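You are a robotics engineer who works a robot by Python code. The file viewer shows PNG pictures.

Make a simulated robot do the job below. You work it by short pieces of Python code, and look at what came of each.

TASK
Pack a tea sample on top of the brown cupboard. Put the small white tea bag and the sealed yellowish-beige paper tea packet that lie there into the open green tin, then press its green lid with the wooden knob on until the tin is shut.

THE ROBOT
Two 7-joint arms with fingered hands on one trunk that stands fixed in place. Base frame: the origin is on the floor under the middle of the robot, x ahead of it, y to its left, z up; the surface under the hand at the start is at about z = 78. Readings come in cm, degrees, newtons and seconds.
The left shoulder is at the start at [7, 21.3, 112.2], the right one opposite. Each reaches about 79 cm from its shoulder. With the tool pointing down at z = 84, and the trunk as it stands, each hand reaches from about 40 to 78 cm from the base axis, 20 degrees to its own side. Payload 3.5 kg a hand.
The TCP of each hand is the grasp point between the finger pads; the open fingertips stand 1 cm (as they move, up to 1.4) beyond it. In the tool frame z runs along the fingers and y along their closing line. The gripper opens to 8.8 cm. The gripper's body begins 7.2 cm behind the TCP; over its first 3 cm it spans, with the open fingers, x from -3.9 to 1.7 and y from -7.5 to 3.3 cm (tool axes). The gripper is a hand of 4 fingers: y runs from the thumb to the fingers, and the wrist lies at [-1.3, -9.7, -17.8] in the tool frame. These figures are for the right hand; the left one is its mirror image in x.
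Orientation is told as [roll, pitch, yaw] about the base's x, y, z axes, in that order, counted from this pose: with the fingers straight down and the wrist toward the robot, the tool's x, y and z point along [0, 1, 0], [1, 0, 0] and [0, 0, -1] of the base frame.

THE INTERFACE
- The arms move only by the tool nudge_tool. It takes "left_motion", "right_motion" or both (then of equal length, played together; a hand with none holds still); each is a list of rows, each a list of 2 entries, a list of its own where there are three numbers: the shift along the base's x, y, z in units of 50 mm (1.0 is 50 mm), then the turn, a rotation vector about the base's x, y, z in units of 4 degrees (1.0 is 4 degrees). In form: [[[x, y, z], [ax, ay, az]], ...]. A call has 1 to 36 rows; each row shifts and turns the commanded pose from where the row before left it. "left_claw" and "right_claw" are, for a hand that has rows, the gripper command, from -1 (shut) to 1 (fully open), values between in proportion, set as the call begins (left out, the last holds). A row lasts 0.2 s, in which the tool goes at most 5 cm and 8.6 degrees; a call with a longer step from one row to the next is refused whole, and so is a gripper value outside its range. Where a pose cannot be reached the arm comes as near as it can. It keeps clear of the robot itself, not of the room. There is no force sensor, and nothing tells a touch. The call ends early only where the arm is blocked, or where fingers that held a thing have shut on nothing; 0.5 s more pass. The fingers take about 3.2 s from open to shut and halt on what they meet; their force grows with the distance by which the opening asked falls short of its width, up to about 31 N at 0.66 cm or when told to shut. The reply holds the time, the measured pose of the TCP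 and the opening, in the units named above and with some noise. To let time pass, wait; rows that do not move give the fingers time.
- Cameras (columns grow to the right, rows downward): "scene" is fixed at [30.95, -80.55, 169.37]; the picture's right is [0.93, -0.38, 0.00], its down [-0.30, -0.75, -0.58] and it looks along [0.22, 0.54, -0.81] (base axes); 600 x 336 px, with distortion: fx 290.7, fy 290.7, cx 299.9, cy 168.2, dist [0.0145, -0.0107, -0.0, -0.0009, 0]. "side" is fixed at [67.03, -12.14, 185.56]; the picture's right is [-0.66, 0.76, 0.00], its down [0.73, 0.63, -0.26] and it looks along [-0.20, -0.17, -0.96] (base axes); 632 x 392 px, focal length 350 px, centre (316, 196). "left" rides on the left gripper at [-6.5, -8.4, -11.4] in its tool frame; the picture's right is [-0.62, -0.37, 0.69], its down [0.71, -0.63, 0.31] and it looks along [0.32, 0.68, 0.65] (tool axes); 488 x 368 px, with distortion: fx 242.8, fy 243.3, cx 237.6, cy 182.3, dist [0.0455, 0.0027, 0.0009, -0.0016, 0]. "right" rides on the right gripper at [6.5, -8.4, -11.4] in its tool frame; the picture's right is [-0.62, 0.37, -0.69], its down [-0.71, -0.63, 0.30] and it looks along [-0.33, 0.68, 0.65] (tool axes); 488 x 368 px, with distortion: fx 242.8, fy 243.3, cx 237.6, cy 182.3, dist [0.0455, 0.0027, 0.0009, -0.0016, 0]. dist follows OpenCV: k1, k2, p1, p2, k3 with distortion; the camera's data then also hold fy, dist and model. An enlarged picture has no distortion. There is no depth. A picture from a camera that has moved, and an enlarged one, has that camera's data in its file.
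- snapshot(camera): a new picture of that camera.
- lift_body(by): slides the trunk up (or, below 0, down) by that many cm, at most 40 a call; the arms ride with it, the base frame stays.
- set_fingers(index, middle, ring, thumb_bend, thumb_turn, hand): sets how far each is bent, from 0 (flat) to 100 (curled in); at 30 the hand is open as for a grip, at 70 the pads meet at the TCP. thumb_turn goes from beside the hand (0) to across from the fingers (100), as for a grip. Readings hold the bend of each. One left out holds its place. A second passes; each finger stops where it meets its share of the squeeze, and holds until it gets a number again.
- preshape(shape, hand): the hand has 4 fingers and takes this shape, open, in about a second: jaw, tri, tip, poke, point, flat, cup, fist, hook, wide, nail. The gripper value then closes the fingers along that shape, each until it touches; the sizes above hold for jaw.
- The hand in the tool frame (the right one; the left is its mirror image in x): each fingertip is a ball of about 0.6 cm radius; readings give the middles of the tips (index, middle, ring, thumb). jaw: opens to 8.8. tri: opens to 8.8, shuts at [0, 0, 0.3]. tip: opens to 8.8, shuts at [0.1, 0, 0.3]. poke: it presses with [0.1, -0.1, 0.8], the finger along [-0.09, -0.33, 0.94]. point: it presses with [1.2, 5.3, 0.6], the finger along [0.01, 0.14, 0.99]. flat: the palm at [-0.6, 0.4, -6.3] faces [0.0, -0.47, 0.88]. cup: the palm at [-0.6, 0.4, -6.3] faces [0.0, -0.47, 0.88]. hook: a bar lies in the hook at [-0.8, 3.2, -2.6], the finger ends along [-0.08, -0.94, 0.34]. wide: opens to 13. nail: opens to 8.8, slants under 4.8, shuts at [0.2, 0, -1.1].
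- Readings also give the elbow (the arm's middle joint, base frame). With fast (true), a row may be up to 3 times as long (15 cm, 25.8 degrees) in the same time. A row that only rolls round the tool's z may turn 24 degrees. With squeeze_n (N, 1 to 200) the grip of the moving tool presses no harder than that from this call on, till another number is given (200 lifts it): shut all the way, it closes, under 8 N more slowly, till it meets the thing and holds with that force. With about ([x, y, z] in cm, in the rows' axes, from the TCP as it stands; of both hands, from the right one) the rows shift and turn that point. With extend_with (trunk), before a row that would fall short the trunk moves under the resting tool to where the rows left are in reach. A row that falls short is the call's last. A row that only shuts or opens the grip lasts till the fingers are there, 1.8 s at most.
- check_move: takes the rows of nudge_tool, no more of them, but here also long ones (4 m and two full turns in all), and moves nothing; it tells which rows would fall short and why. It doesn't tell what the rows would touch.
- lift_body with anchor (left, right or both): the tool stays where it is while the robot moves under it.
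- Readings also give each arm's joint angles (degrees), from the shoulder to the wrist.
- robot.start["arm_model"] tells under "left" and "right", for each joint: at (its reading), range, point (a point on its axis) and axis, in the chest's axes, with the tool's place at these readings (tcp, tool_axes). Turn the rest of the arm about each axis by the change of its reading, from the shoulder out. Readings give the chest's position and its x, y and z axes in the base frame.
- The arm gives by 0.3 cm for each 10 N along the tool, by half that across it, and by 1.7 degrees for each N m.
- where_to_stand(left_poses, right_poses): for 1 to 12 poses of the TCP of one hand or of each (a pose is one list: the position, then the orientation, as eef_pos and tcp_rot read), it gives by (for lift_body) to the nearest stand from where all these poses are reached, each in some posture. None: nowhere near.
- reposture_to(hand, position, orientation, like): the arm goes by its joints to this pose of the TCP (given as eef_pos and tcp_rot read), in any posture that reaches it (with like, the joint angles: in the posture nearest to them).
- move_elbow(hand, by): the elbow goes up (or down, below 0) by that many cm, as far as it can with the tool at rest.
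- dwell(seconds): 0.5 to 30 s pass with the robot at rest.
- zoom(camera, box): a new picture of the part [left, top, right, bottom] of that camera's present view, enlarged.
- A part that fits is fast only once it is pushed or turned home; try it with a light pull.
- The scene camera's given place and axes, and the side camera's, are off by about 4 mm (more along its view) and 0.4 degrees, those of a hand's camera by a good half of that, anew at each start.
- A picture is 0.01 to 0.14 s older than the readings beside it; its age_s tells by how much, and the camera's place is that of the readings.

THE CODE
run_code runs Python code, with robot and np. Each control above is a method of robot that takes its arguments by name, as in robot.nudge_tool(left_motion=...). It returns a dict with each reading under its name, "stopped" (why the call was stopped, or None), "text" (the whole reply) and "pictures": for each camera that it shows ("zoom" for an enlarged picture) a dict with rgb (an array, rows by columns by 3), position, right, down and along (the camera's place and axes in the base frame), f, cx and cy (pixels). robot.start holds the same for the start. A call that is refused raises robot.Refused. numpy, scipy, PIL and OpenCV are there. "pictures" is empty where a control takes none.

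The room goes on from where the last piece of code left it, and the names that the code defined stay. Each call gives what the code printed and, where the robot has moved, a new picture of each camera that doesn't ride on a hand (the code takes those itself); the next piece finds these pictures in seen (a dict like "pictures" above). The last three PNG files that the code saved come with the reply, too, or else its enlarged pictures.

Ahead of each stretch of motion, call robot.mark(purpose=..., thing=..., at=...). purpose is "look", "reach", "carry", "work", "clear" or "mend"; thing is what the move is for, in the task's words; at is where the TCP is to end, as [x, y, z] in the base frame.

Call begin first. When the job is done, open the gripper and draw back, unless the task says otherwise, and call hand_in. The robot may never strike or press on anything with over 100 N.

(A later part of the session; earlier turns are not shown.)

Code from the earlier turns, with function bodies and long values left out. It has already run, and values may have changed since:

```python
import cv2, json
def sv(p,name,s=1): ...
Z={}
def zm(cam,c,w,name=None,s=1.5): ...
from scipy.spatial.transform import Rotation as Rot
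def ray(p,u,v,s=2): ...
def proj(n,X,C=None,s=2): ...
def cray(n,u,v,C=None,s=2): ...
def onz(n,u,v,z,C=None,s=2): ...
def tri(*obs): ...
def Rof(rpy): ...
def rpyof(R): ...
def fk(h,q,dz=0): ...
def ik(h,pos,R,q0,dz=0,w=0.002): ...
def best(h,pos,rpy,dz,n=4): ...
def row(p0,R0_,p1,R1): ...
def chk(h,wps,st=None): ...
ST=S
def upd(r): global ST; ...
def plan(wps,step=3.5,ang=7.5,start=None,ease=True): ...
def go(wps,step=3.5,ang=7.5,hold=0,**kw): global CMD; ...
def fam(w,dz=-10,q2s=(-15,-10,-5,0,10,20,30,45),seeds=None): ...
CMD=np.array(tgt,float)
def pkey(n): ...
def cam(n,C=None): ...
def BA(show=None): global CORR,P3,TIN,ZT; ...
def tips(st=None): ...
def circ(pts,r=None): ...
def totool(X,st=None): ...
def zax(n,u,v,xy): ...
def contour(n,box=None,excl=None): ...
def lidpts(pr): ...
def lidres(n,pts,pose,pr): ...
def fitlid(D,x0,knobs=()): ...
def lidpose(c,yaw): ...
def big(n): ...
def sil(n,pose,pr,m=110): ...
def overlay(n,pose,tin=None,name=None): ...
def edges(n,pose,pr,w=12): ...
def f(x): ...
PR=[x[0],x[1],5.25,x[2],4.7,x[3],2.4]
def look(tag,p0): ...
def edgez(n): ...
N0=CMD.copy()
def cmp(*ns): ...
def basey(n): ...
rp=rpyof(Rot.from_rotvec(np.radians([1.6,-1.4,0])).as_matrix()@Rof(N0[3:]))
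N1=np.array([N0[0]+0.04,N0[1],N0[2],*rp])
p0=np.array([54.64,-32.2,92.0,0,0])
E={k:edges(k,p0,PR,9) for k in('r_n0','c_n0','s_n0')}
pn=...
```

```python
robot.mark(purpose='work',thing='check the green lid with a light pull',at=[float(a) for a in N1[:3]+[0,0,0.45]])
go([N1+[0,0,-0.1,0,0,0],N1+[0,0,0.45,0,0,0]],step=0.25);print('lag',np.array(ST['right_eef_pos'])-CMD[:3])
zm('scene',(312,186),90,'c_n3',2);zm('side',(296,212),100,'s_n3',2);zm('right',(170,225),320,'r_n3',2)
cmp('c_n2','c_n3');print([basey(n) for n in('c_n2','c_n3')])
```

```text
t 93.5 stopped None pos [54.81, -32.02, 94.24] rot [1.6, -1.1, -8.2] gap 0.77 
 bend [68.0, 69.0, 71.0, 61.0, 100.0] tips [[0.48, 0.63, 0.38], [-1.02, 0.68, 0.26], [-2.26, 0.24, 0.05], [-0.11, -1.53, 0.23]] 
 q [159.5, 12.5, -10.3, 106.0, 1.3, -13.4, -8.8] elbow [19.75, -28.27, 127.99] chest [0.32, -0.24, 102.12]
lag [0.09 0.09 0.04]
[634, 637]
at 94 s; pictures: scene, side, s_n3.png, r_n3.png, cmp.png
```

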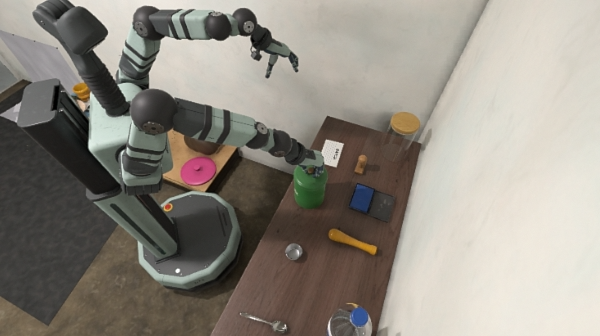

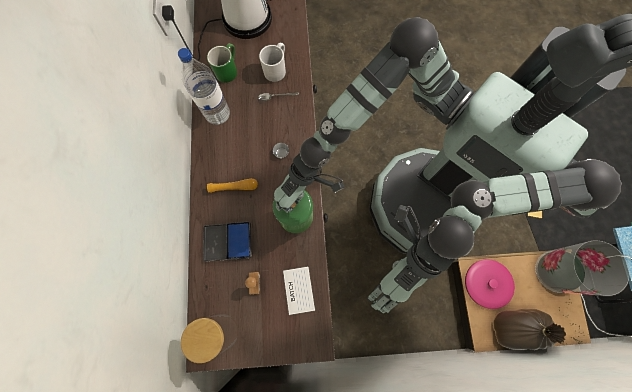

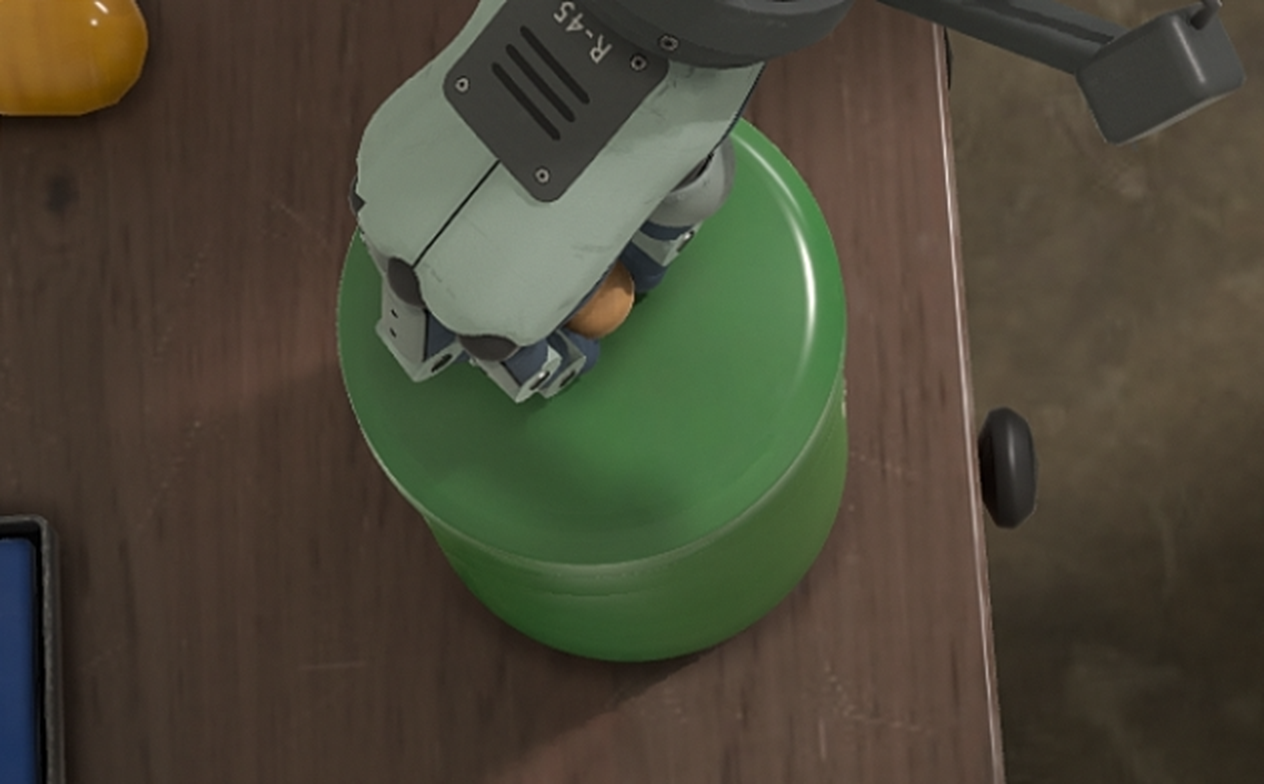

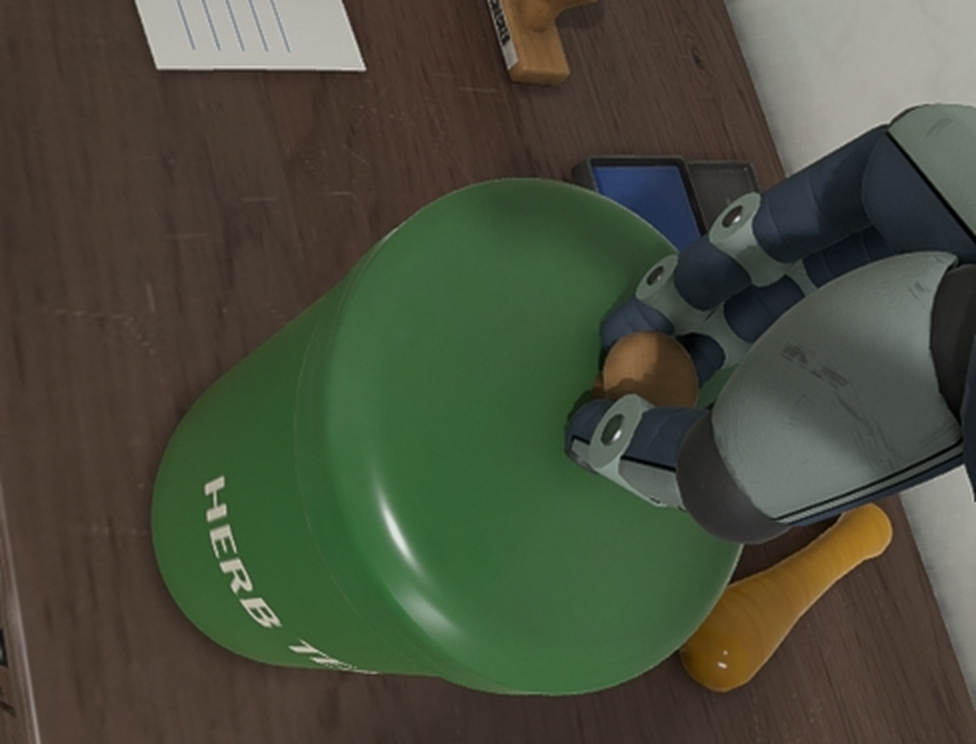

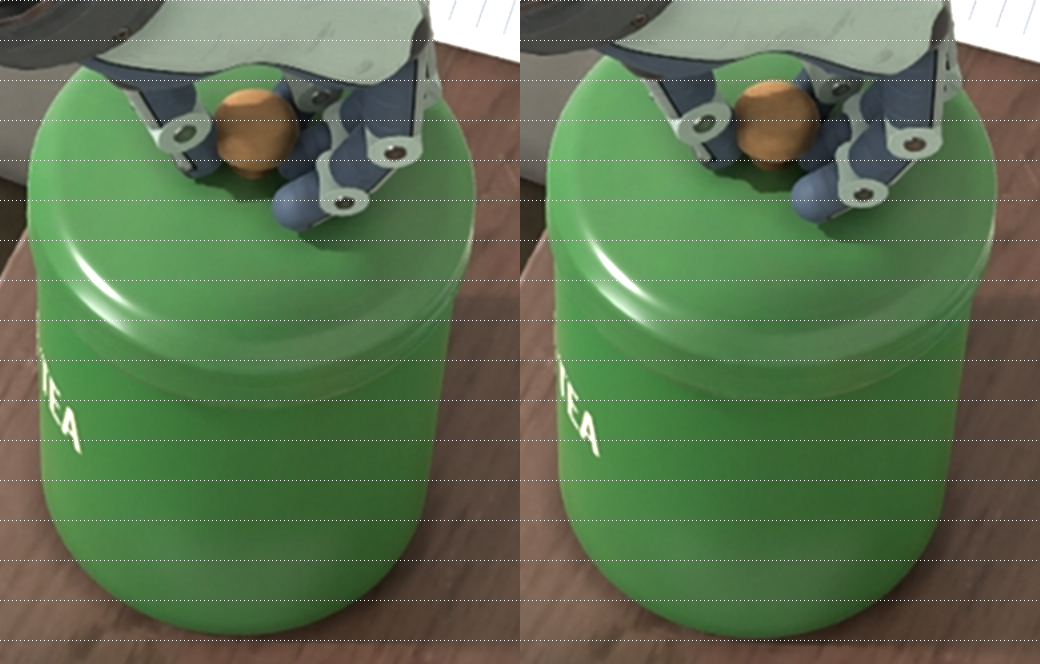

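```python
robot.mark(purpose='mend',thing='lift the green lid clear to press it on again',at=[float(a) for a in N1[:3]+[0,0,5.5]])
go([N1+[0,0,5.5,0,0,0]],step=1.0)
zm('scene',(312,180),90,'c_o0',2);zm('side',(296,212),100,'s_o0',2);zm('right',(170,225),320,'r_o0',2)
p0=np.array([54.64,-32.2,95.7,0,0])
E={k:edges(k,p0,PR,9) for k in('r_o0','c_o0','s_o0')}
for ks in(['r_o0'],['c_o0'],['c_o0','s_o0']): pn,nrm=fitlid({k:E[k] for k in ks},p0)
```

```text
t 95.2 stopped None pos [54.73, -32.13, 99.26] rot [1.6, -1.1, -8.2] gap 0.77 
 bend [68.0, 69.0, 71.0, 61.0, 100.0] tips [[0.48, 0.63, 0.38], [-1.02, 0.68, 0.26], [-2.26, 0.24, 0.05], [-0.11, -1.53, 0.23]] 
 q [163.9, 11.2, -10.3, 101.8, 1.8, -22.2, -8.3] elbow [17.99, -27.59, 129.27] chest [0.31, -0.23, 102.12]
lid [ 54.72 -32.27  95.84  -0.66   0.22] res 0.011 0.24 tool [-0.24 -0.06  3.41] [0.04, 0.021, -0.999]
lid [ 54.62 -32.35  95.69  -0.64   0.41] res 0.007 0.2 tool [-0.33 -0.14  3.56] [0.04, 0.025, -0.999]
lid [ 54.64 -32.35  95.68  -0.53   0.29] res 0.013 0.2 tool [-0.33 -0.12  3.57] [0.038, 0.023, -0.999]
at 95 s; pictures: scene, side, c_o0.png, s_o0.png, r_o0.png
```

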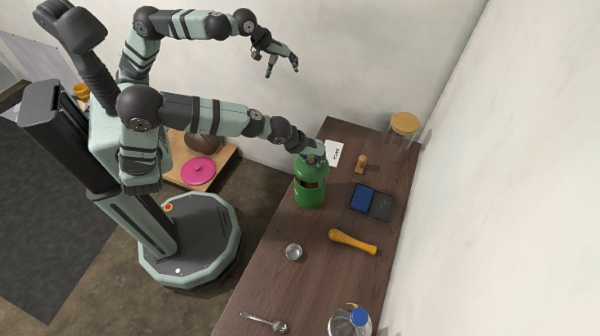

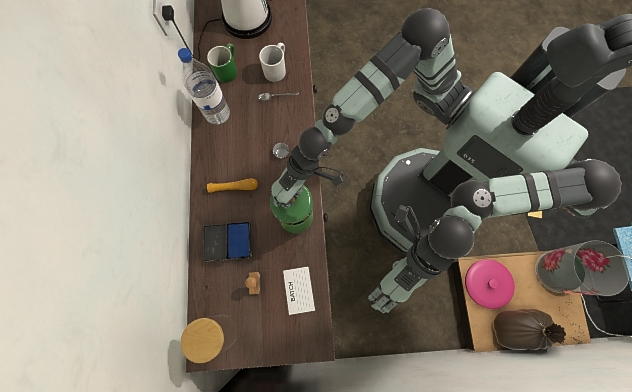

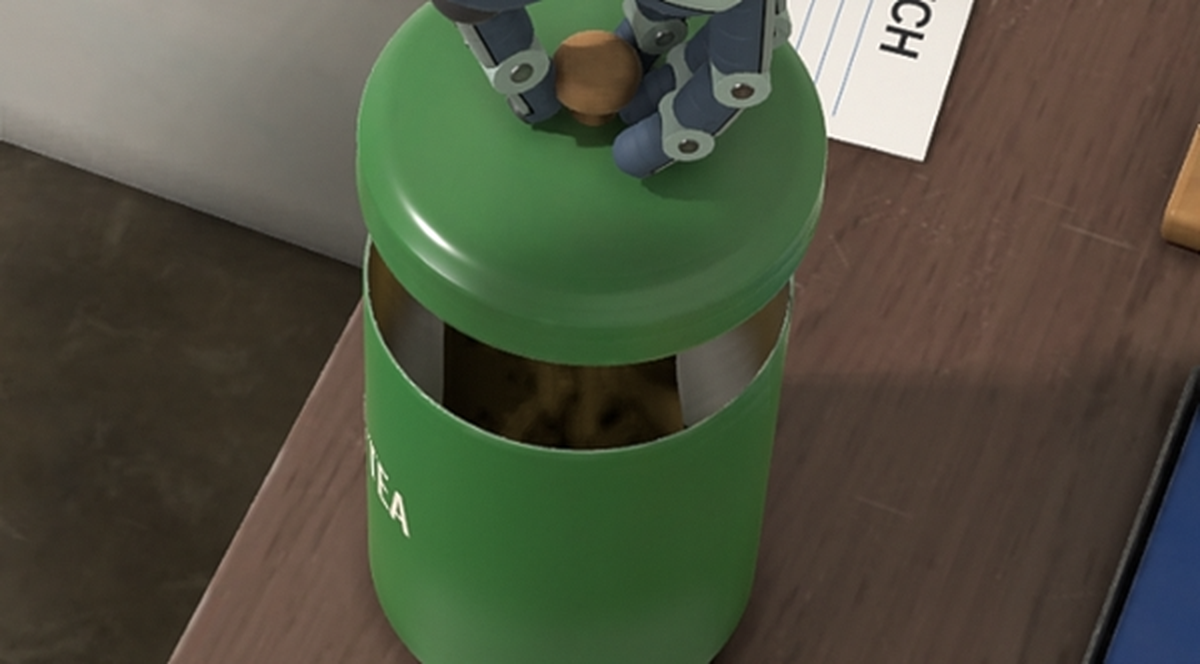

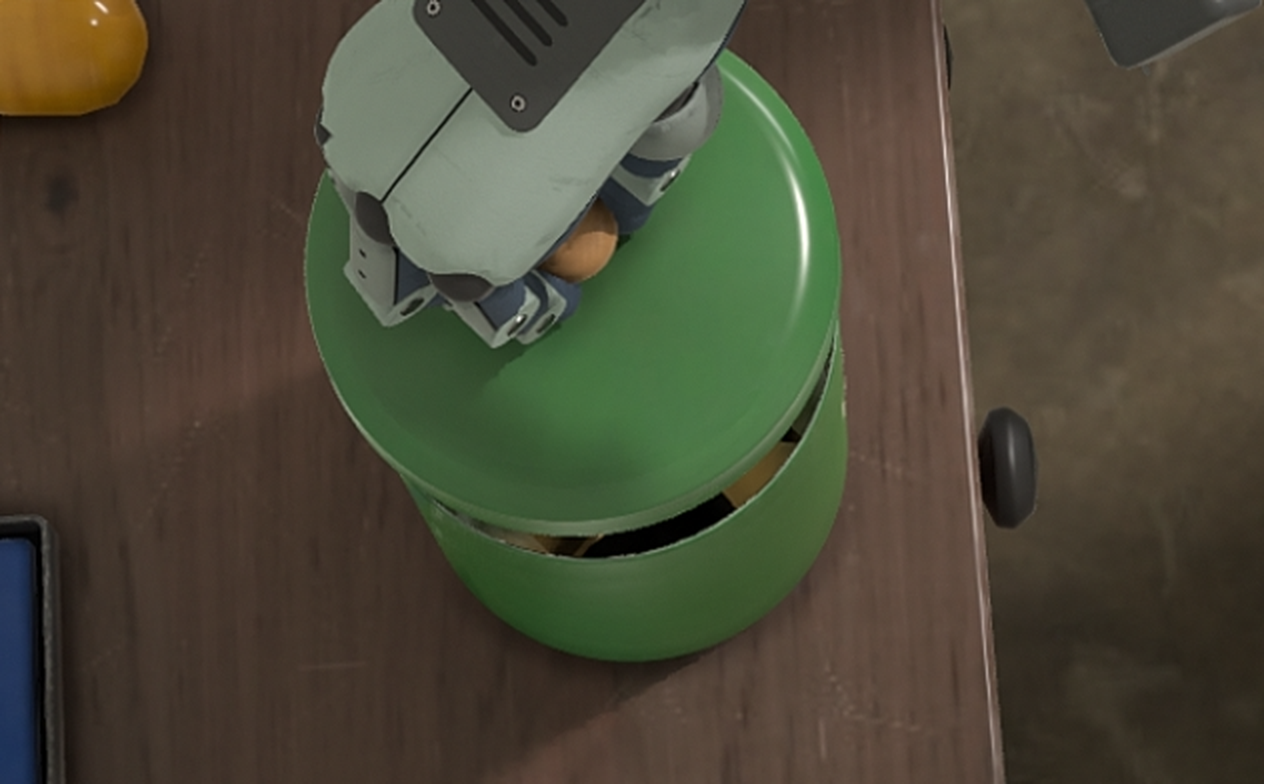

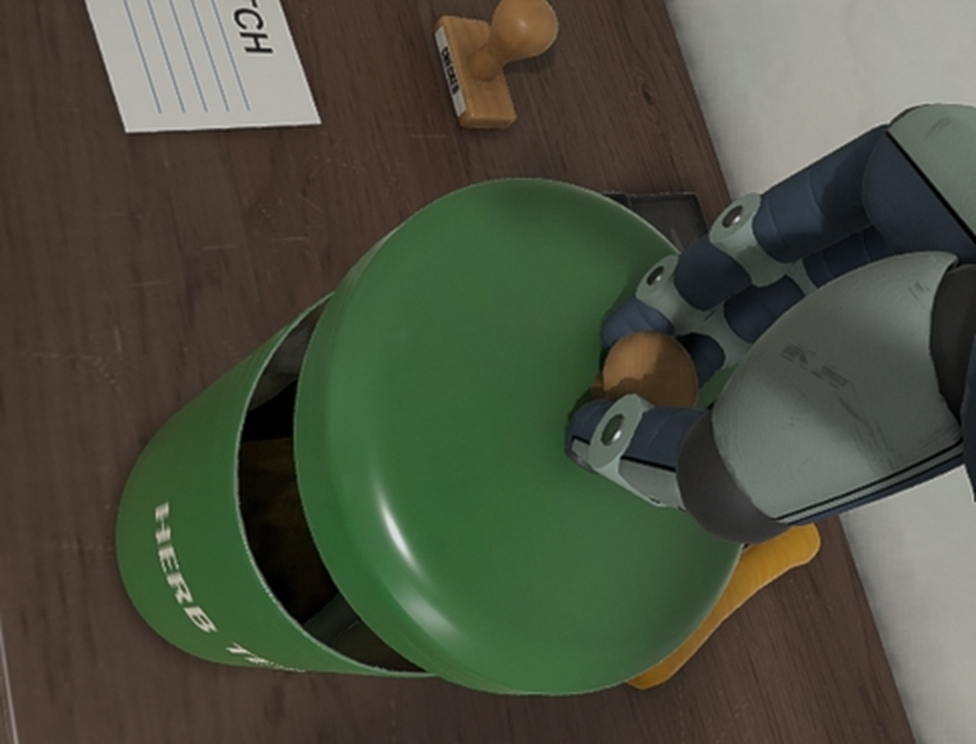

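```python
rim=circ([onz('c_o0',*uv,TIN[2]) for uv in[(363,270),(390,357),(445,411),(510,441),(585,451),(660,438),(730,404),(775,350),(793,290)]]+[onz('s_o0',*uv,TIN[2]) for uv in[(595,559),(680,542),(520,548),(770,482),(820,400)]],5.21);print(rim)
d=np.clip(rim[0][:2]-[54.64,-32.31],-.12,.12)
N2=N1+[d[0],d[1],0,0.5,-0.2,0]
robot.mark(purpose='carry',thing='green lid onto the tin',at=[float(a) for a in N2[:3]+[0,0,.4]])
go([N2+[0,0,0.4,0,0,0]],step=0.6)
zm('scene',(312,186),90,'c_o1',2)
robot.mark(purpose='clear',thing='wooden knob',at=[float(a) for a in N2[:3]+[0,0,.4]])
upd(robot.nudge_tool(right_motion=[[[0,0,0],[0,0,0]]],right_claw=-0.2))
zm('scene',(312,186),90,'c_o2',2);zm('side',(296,212),100,'s_o2',2);zm('right',(170,225),320,'r_o2',2)
cmp('c_n2','c_o1','c_o2')
def knobpx(n):
    im=big(n)[40:200,500:680];m=(im[...,0]>1.25*im[...,1]);ys,xs=np.nonzero(m);return (round(xs.mean()+500,1),round(ys.mean()+40,1),ys.min()+40,ys.max()+40)
for n in('c_m3','c_m5','c_n2','c_n3','c_o1','c_o2'): print(n,knobpx(n),basey(n))
```

```text
(array([ 54.55, -32.28,   5.2 ]), np.float64(0.06537560554007094))
t 97.8 stopped None pos [54.6, -32.03, 94.17] rot [2.3, -1.2, -8.2] gap 0.77 
 bend [68.0, 69.0, 71.0, 61.0, 100.0] tips [[0.48, 0.63, 0.38], [-1.02, 0.68, 0.26], [-2.26, 0.24, 0.05], [-0.11, -1.53, 0.23]] 
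 q [159.8, 12.9, -10.5, 106.7, 0.9, -13.0, -8.8] elbow [19.55, -28.37, 127.88] chest [0.33, -0.24, 102.12]
t 99.5 stopped None pos [54.58, -32.04, 94.2] rot [2.3, -1.2, -8.2] gap 3.47 
 bend [54.0, 54.0, 54.0, 55.0, 100.0] tips [[0.53, 2.39, 0.43], [-1.0, 2.44, 0.23], [-2.34, 2.36, -0.02], [-0.02, -2.53, 0.3]] 
 q [159.8, 12.9, -10.5, 106.6, 0.9, -13.1, -8.8] elbow [19.55, -28.37, 127.88] chest [0.31, -0.23, 102.12]
c_m3 (np.float64(586.7), np.float64(126.8), np.int64(87), np.int64(170)) 630
c_m5 (np.float64(584.5), np.float64(129.2), np.int64(89), np.int64(173)) 633
c_n2 (np.float64(584.7), np.float64(131.4), np.int64(92), np.int64(176)) 634
c_n3 (np.float64(585.0), np.float64(123.4), np.int64(83), np.int64(167)) 637
c_o1 (np.float64(577.6), np.float64(125.3), np.int64(85), np.int64(170)) 637
c_o2 (np.float64(580.6), np.float64(132.9), np.int64(93), np.int64(177)) 638
at 100 s; pictures: scene, side, s_o2.png, r_o2.png, cmp.png
```

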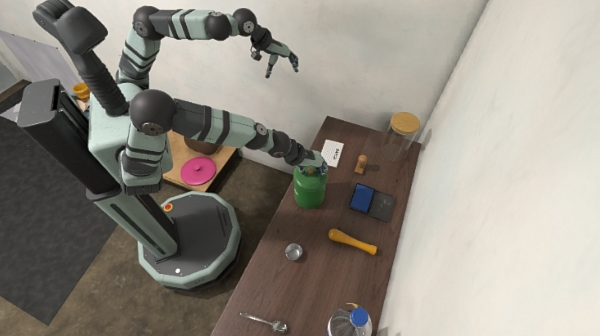

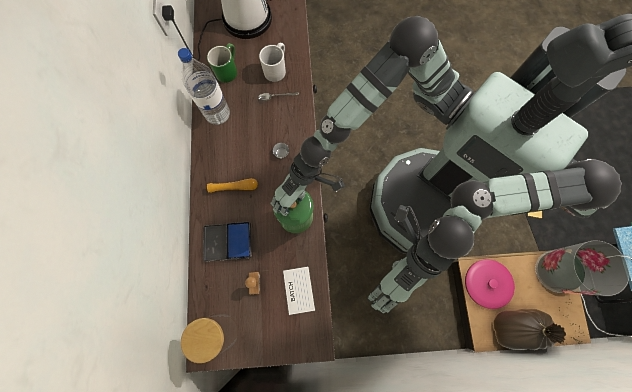

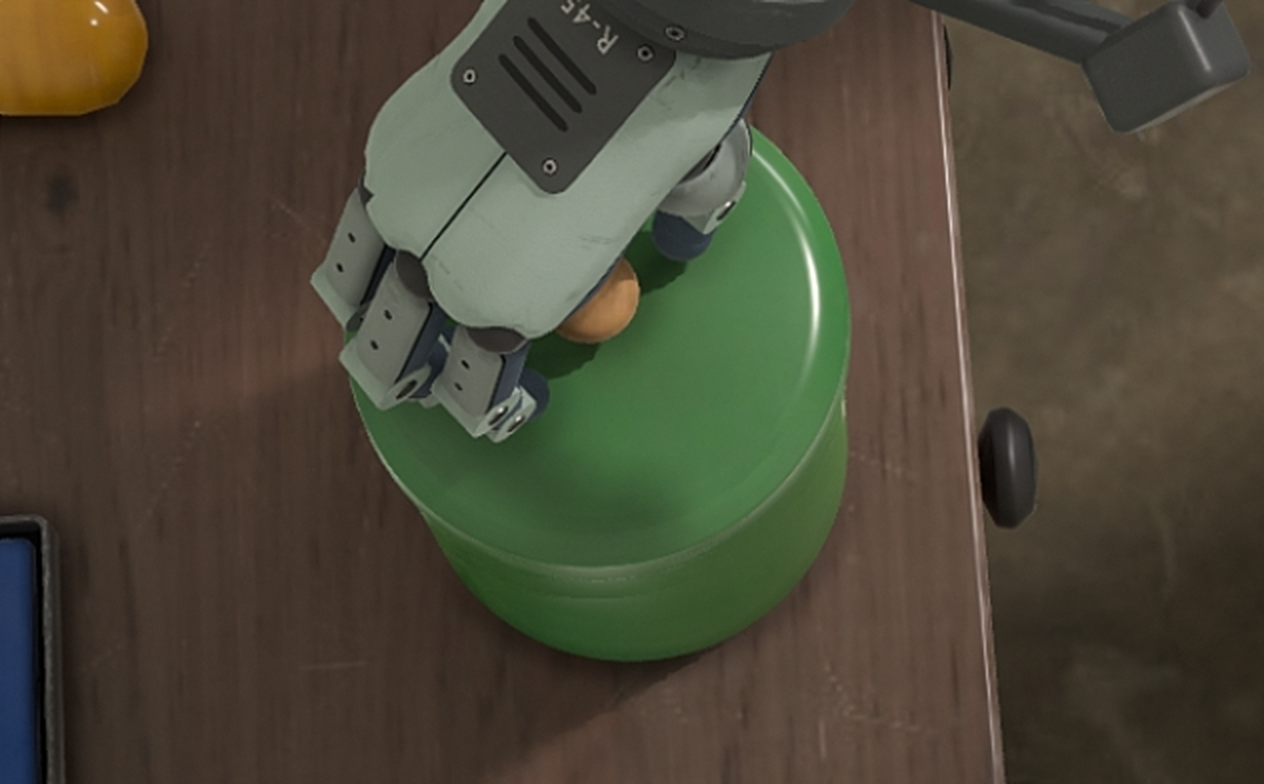

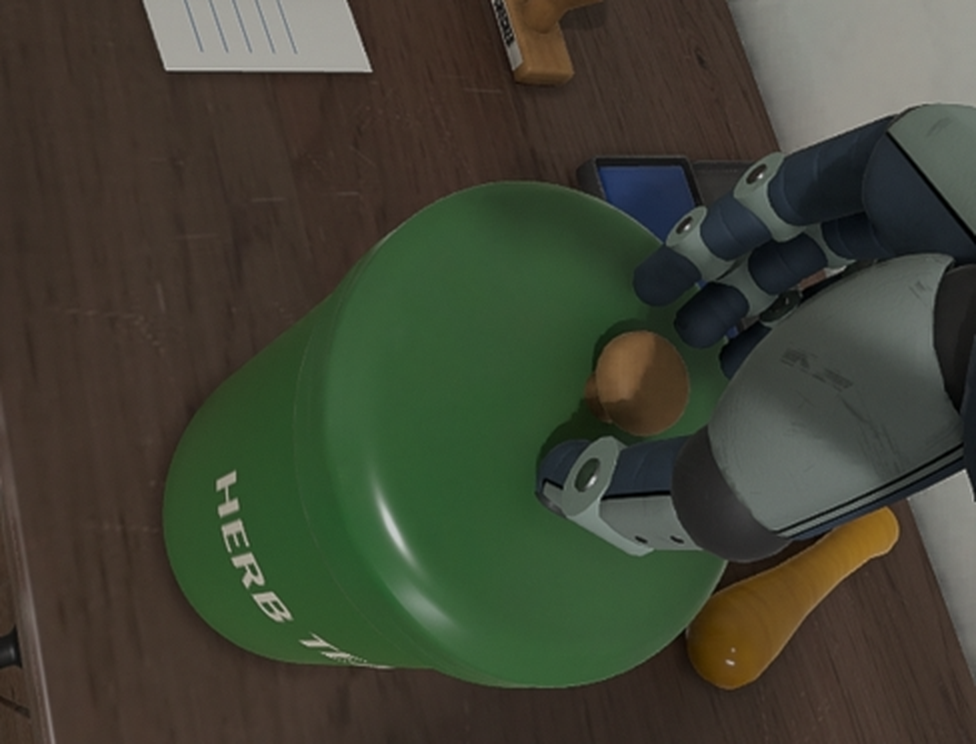

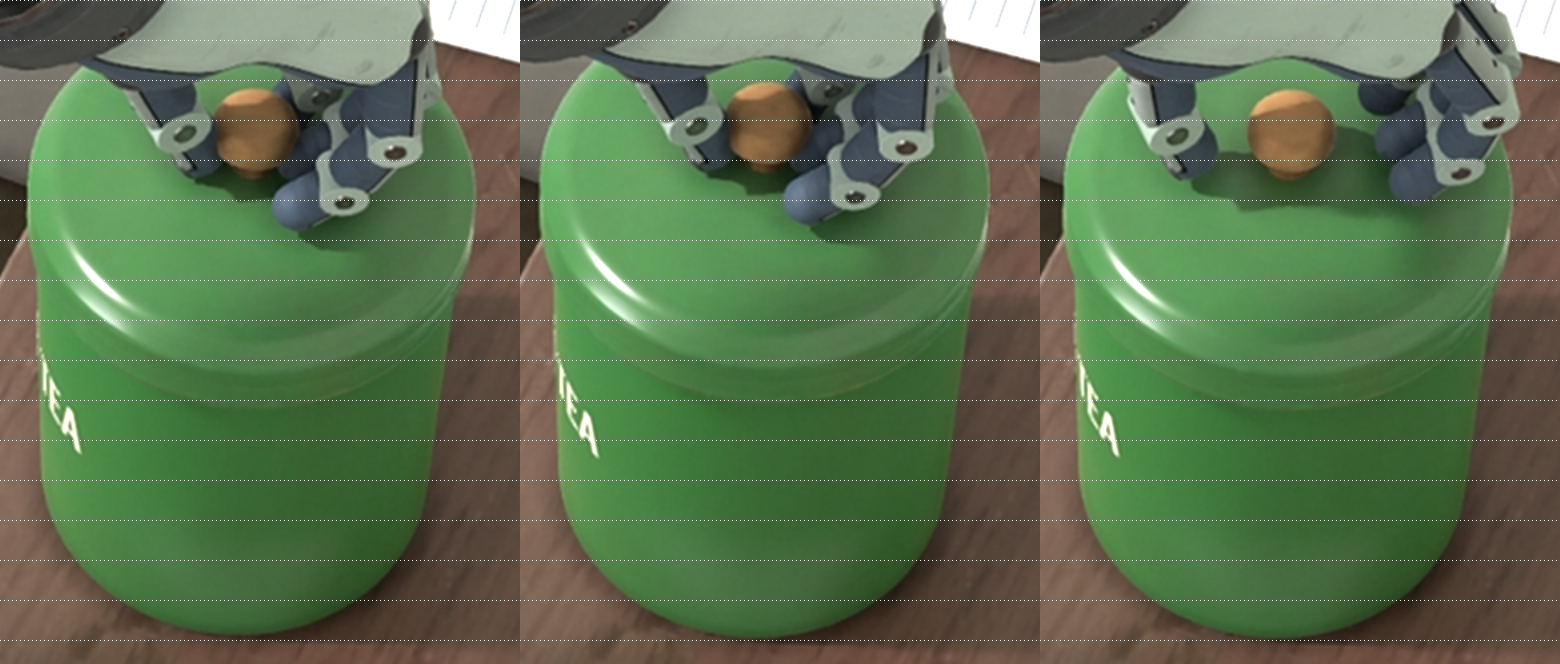

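```python
zm('scene',(312,186),90,'c_p0',2);zm('scene',(311,176),50,'c_q0',2);zm('scene',(311,196),50,'c_r0',2)
kk=tri(('c_o2',581,131),('r_o2',641,383),('s_o2',588,293));print(kk)
rpy=[0,0,-8];c=np.array([54.55,-32.28,0])-Rof(rpy)@np.array([-0.13,0.1,0])-[0.02,0.05,0]
robot.mark(purpose='reach',thing='top of the wooden knob',at=[float(c[0]),float(c[1]),95.4])
go([[c[0],c[1],96.1]+rpy],step=1.0,right_claw=-0.3)
upd(robot.nudge_tool(right_motion=[[[0,0,0],[0,0,0]]],right_claw=-1,squeeze_n=25));print(tips())
zm('scene',(312,180),70,'c_p1',2);zm('side',(296,212),100,'s_p1',2);zm('right',(190,225),200,'r_p1',2)
```

```text
(array([ 54.53, -32.28,  94.04]), array([0.02, 0.01, 0.02]))
t 100.4 stopped None pos [54.41, -32.16, 96.06] rot [0.2, 0.0, -8.2] gap 2.99 
 bend [56.0, 56.0, 56.0, 56.0, 100.0] tips [[0.54, 2.19, 0.44], [-1.07, 2.14, 0.31], [-2.33, 2.23, 0.08], [0.0, -2.21, 0.29]] 
 q [161.2, 10.8, -10.4, 104.5, 2.1, -17.9, -8.8] elbow [19.15, -27.38, 128.48] chest [0.32, -0.22, 102.12]
t 101.9 stopped None pos [54.4, -32.17, 96.07] rot [0.2, 0.0, -8.2] gap 0.01 
 bend [70.0, 71.0, 71.0, 70.0, 100.0] tips [[0.55, 0.31, 0.37], [-0.99, 0.14, 0.27], [-2.33, 0.3, -0.06], [0.07, -0.41, 0.16]] 
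 q [161.2, 10.8, -10.5, 104.5, 2.1, -17.9, -8.8] elbow [19.0, -27.51, 128.34] chest [0.31, -0.23, 102.12]
[[ 54.79 -31.67  95.7 ]
 [ 54.4  -33.17  95.8 ]
 [ 54.36 -34.52  96.12]
 [ 54.   -32.04  95.91]]
at 102 s; pictures: scene, side, c_p1.png, s_p1.png, r_p1.png
```

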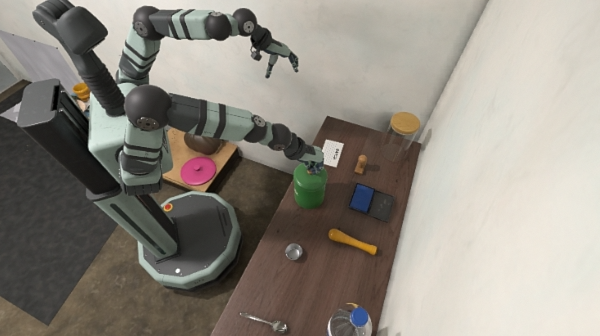

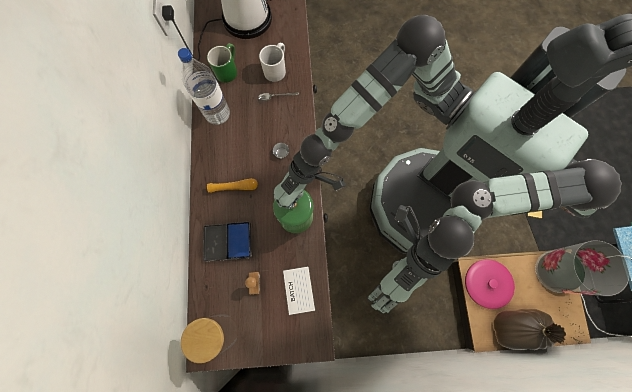

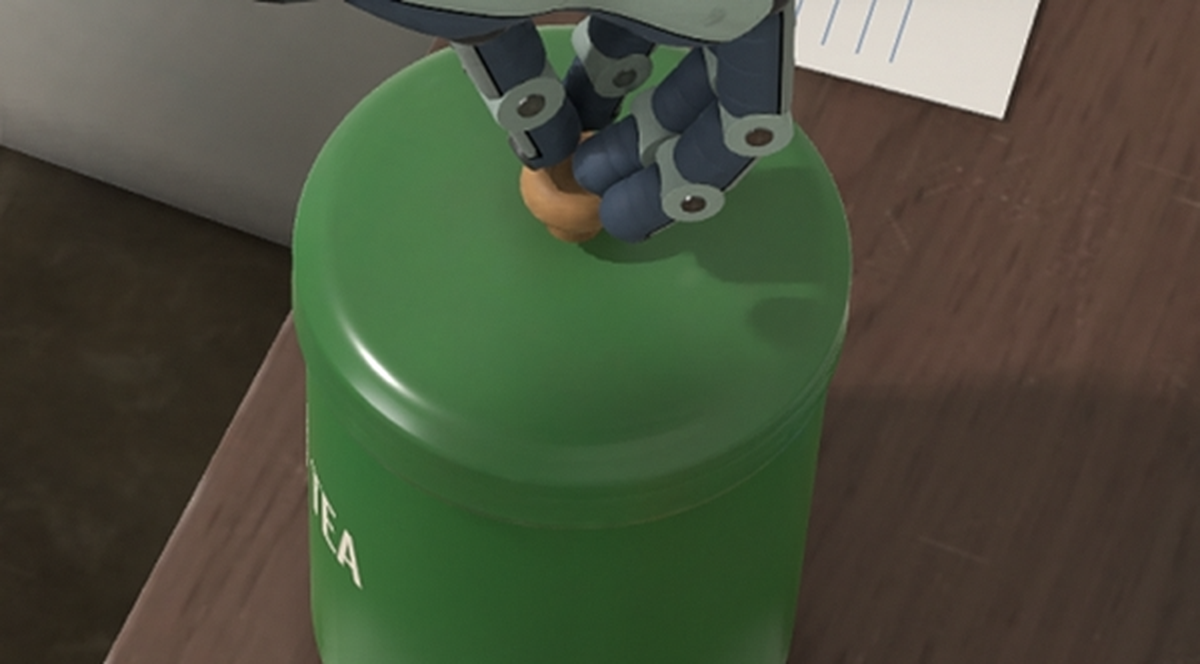

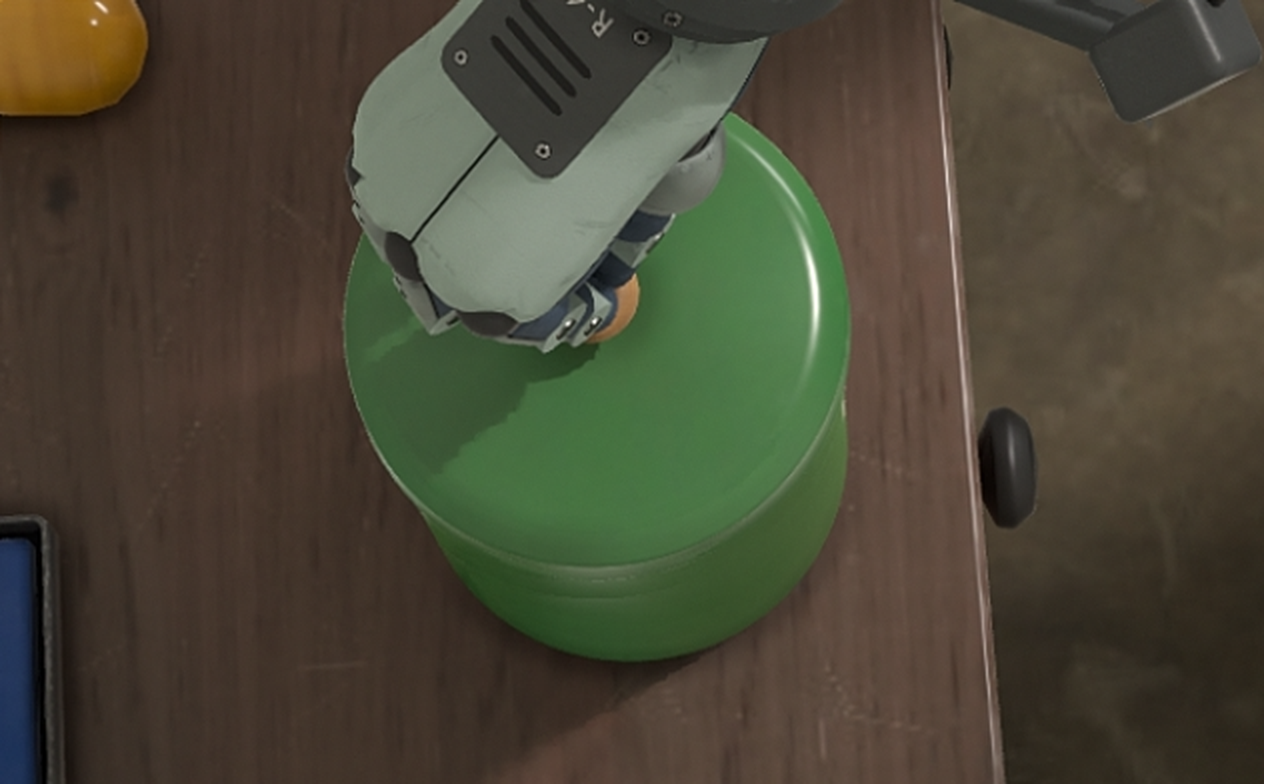

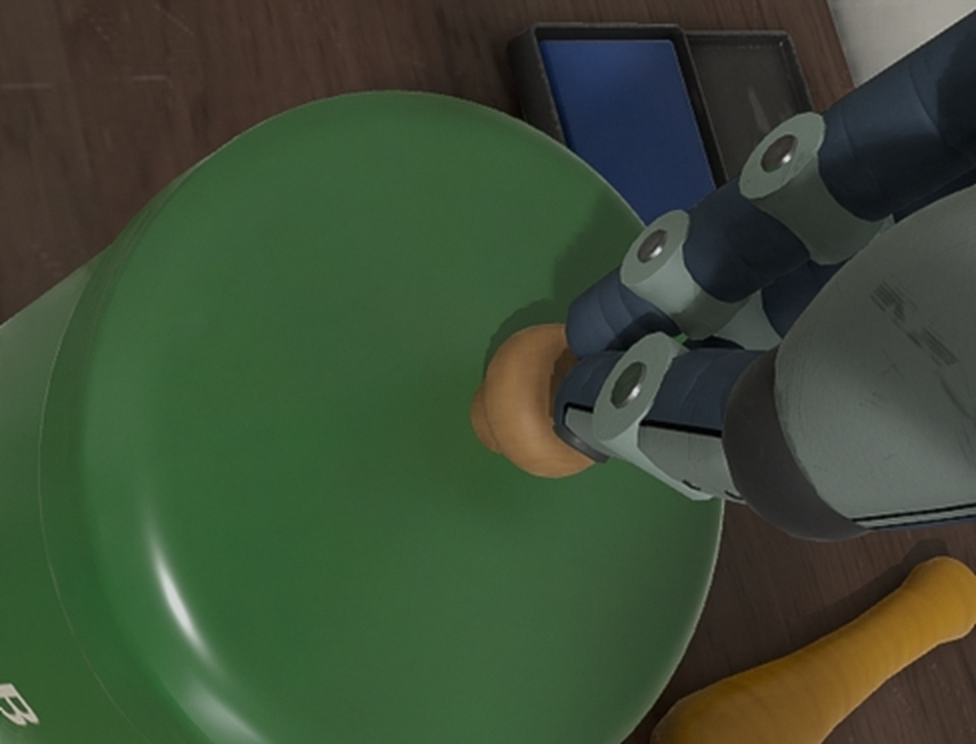

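```python
P0=CMD.copy()
robot.mark(purpose='work',thing='press the green lid home',at=[float(P0[0]),float(P0[1]),95.3])
go([P0+[0.12,0,-0.55,0,0,0],P0+[0.0,-0.15,-1.8,0,0,0]],step=0.25,hold=3);print('lag',np.array(ST['right_eef_pos'])-CMD[:3])
zm('scene',(312,186),90,'c_p2',2);zm('scene',(311,176),50,'c_q2',2);zm('scene',(311,196),50,'c_r2',2);zm('side',(296,212),100,'s_p2',2);zm('right',(190,225),200,'r_p2b',2)
def shift(a,b,box):
    A=big(a);B=big(b);x0,y0,x1,y1=box;m=22
    r=cv2.matchTemplate(B[y0-m:y1+m,x0-m:x1+m],A[y0:y1,x0:x1],cv2.TM_CCOEFF_NORMED)
    r=cv2.resize(r,None,fx=10,fy=10,interpolation=cv2.INTER_CUBIC);i=np.unravel_index(r.argmax(),r.shape)
    return round((i[1]+.5)/10-.5-m,1),round((i[0]+.5)/10-.5-m,1)
print('lid',shift('c_p0','c_p2',(385,215,470,320)),'text',shift('c_p0','c_p2',(362,350,420,465)),'base',shift('c_p0','c_p2',(420,570,720,641)))
cmp('c_p0','c_p2')
```

```text
t 104.4 stopped None pos [54.61, -32.17, 95.26] rot [0.0, -0.5, -7.9] gap 0.01 
 bend [72.0, 72.0, 71.0, 74.0, 100.0] tips [[0.49, -0.25, 0.15], [-0.99, -0.07, 0.22], [-2.33, 0.3, -0.06], [-0.22, 0.09, 0.03]] 
 q [159.8, 11.1, -10.5, 104.7, 1.8, -15.8, -9.2] elbow [19.55, -27.57, 128.35] chest [0.15, 0.01, 102.09]
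lag [0.16 0.17 0.96]
lid (np.float64(1.4), np.float64(1.6)) text (np.float64(0.4), np.float64(0.4)) base (np.float64(-0.2), np.float64(0.4))
at 104 s; pictures: scene, side, s_p2.png, r_p2b.png, cmp.png
```

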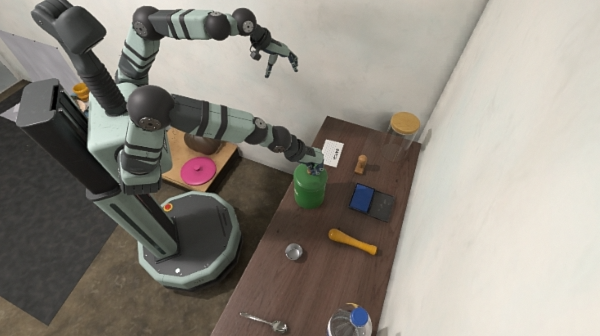

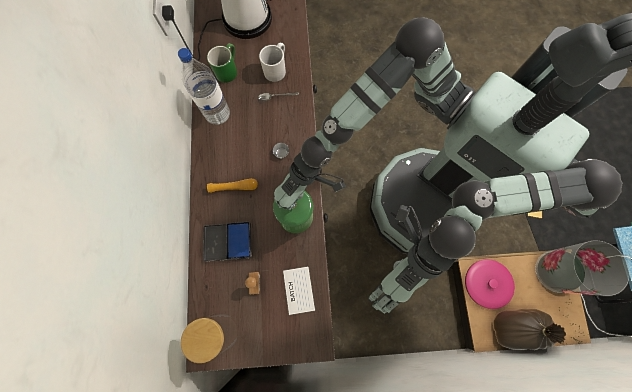

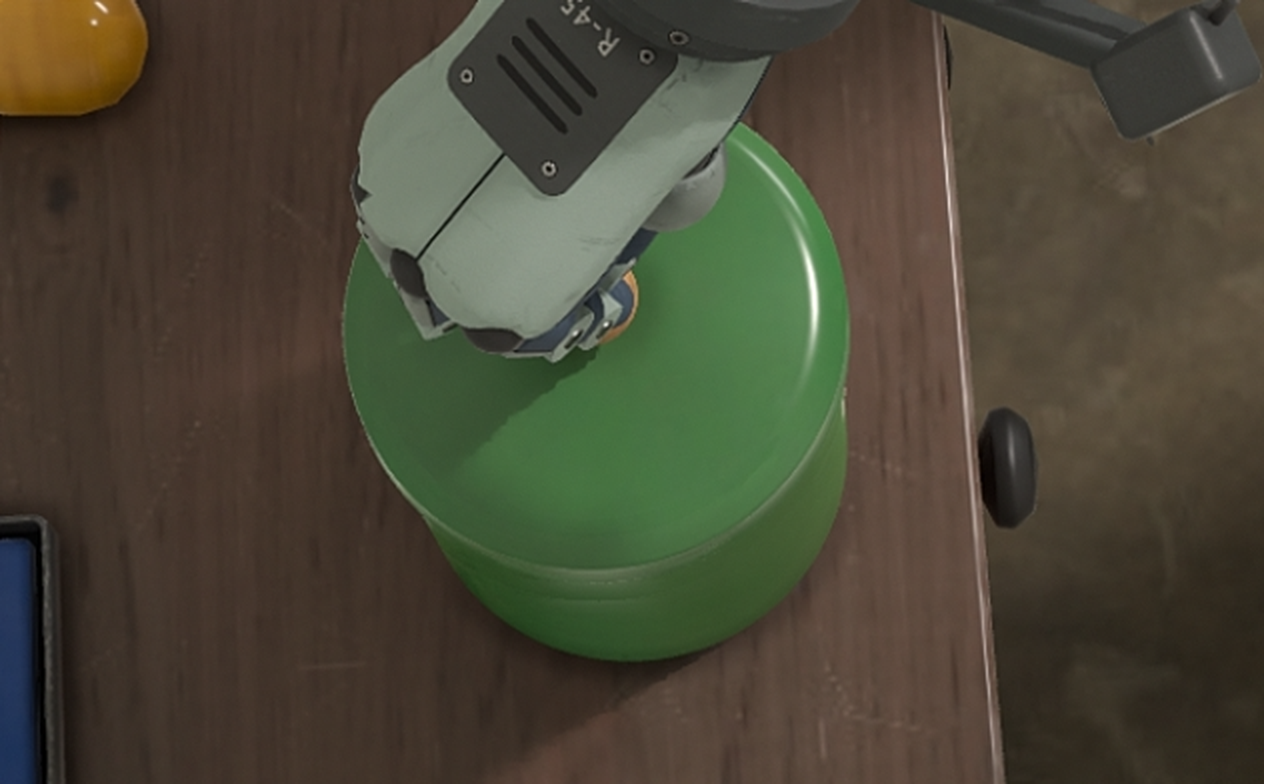

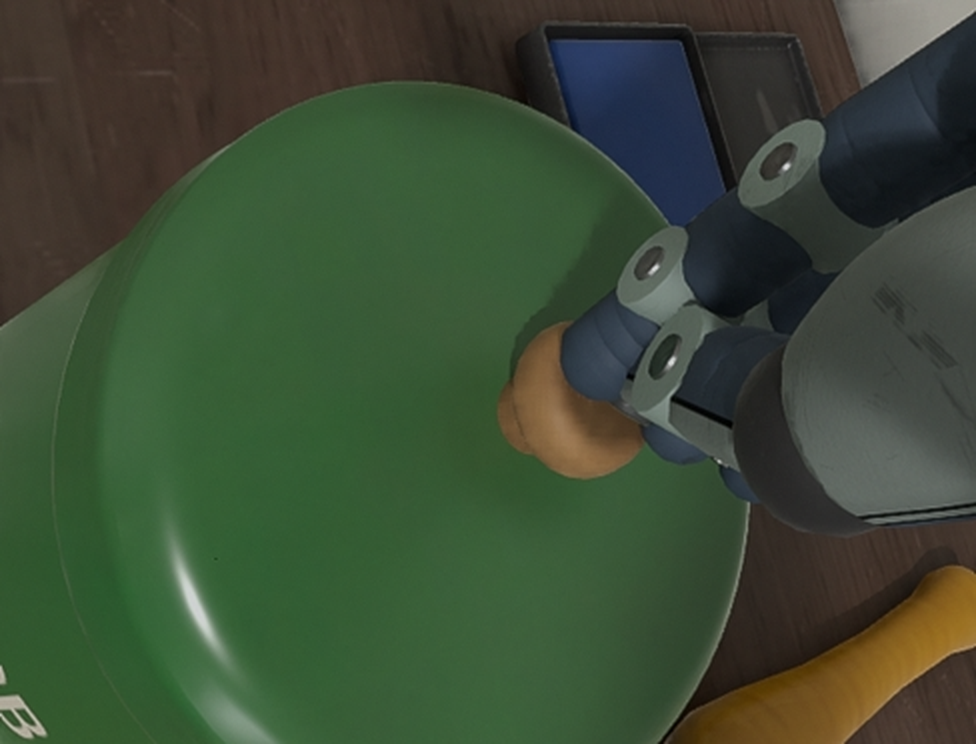

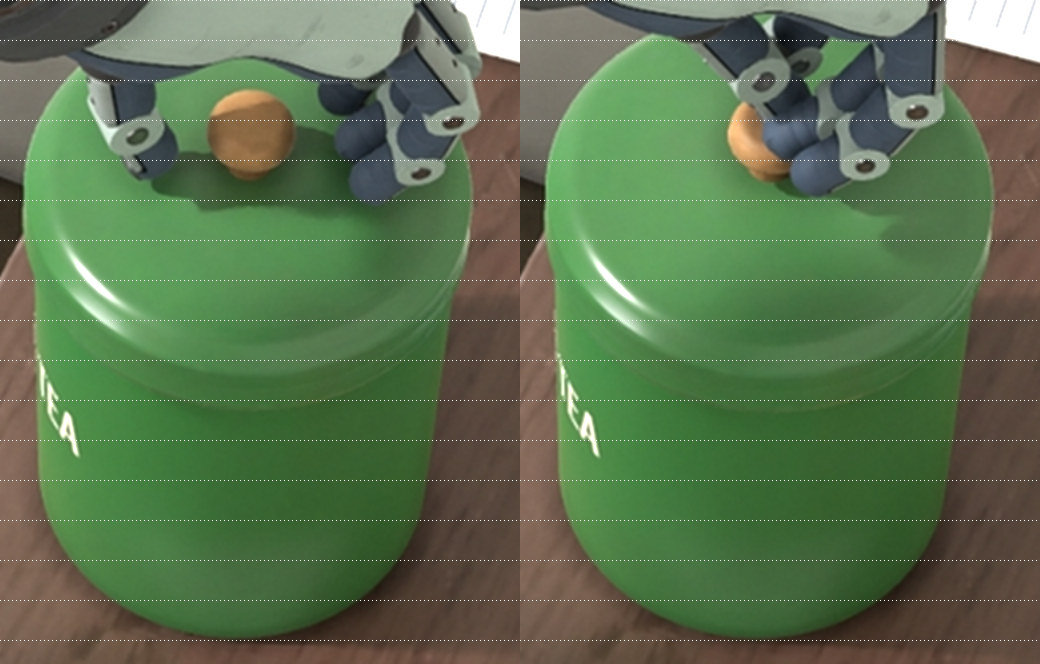

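```python
robot.mark(purpose='clear',thing='green lid',at=[float(P0[0]),float(P0[1]),97])
go([P0+[0.12,0,-0.6,0,0,0],P0+[0.12,0,0.9,0,0,0]],step=0.45)
zm('scene',(312,186),90,'c_p3',2);zm('scene',(311,176),50,'c_q3',2);zm('scene',(311,196),50,'c_r3',2);zm('side',(296,212),100,'s_p3',2);zm('scene',(312,180),70,'c_p4',2)
for n in('c_p2','c_p3'):
    print(n,'lid',shift('c_p0',n,(385,215,470,320)),'skirt',shift('c_p0',n,(480,385,720,425)),'text',shift('c_p0',n,(362,350,420,465)),'base',shift('c_p0',n,(420,570,720,641)))
for n in('s_p2','s_p3'):
    print(n,'lid',shift('s_p1',n,(740,130,865,330)),shift('s_p1',n,(450,520,760,580)),'base',shift('s_p1',n,(480,615,790,675)))
print('far edge',shift('c_p1','c_p4',(285,70,420,260)))
cmp('c_p0','c_p2','c_p3')
```

```text
t 106.5 stopped None pos [54.49, -32.34, 97.17] rot [-0.2, 0.1, -7.9] gap 0.01 
 bend [70.0, 71.0, 71.0, 73.0, 100.0] tips [[0.65, 0.11, 0.32], [-0.9, 0.06, 0.35], [-2.33, 0.3, -0.06], [-0.09, -0.1, 0.01]] 
 q [161.8, 10.5, -10.5, 103.3, 2.2, -19.9, -8.9] elbow [18.79, -27.22, 128.48] chest [0.26, -0.17, 102.1]
c_p2 lid (np.float64(1.4), np.float64(1.6)) skirt (np.float64(0.8), np.float64(2.4)) text (np.float64(0.4), np.float64(0.4)) base (np.float64(-0.2), np.float64(0.4))
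c_p3 lid (np.float64(1.4), np.float64(1.6)) skirt (np.float64(1.2), np.float64(1.9)) text (np.float64(0.4), np.float64(0.4)) base (np.float64(-0.1), np.float64(0.4))
s_p2 lid (np.float64(-1.4), np.float64(2.4)) (np.float64(0.1), np.float64(2.6)) base (np.float64(-0.2), np.float64(0.1))
s_p3 lid (np.float64(-0.6), np.float64(3.4)) (np.float64(-0.6), np.float64(2.6)) base (np.float64(-0.2), np.float64(-0.1))
far edge (np.float64(1.9), np.float64(2.4))
at 106 s; pictures: scene, side, s_p3.png, c_p4.png, cmp.png
```

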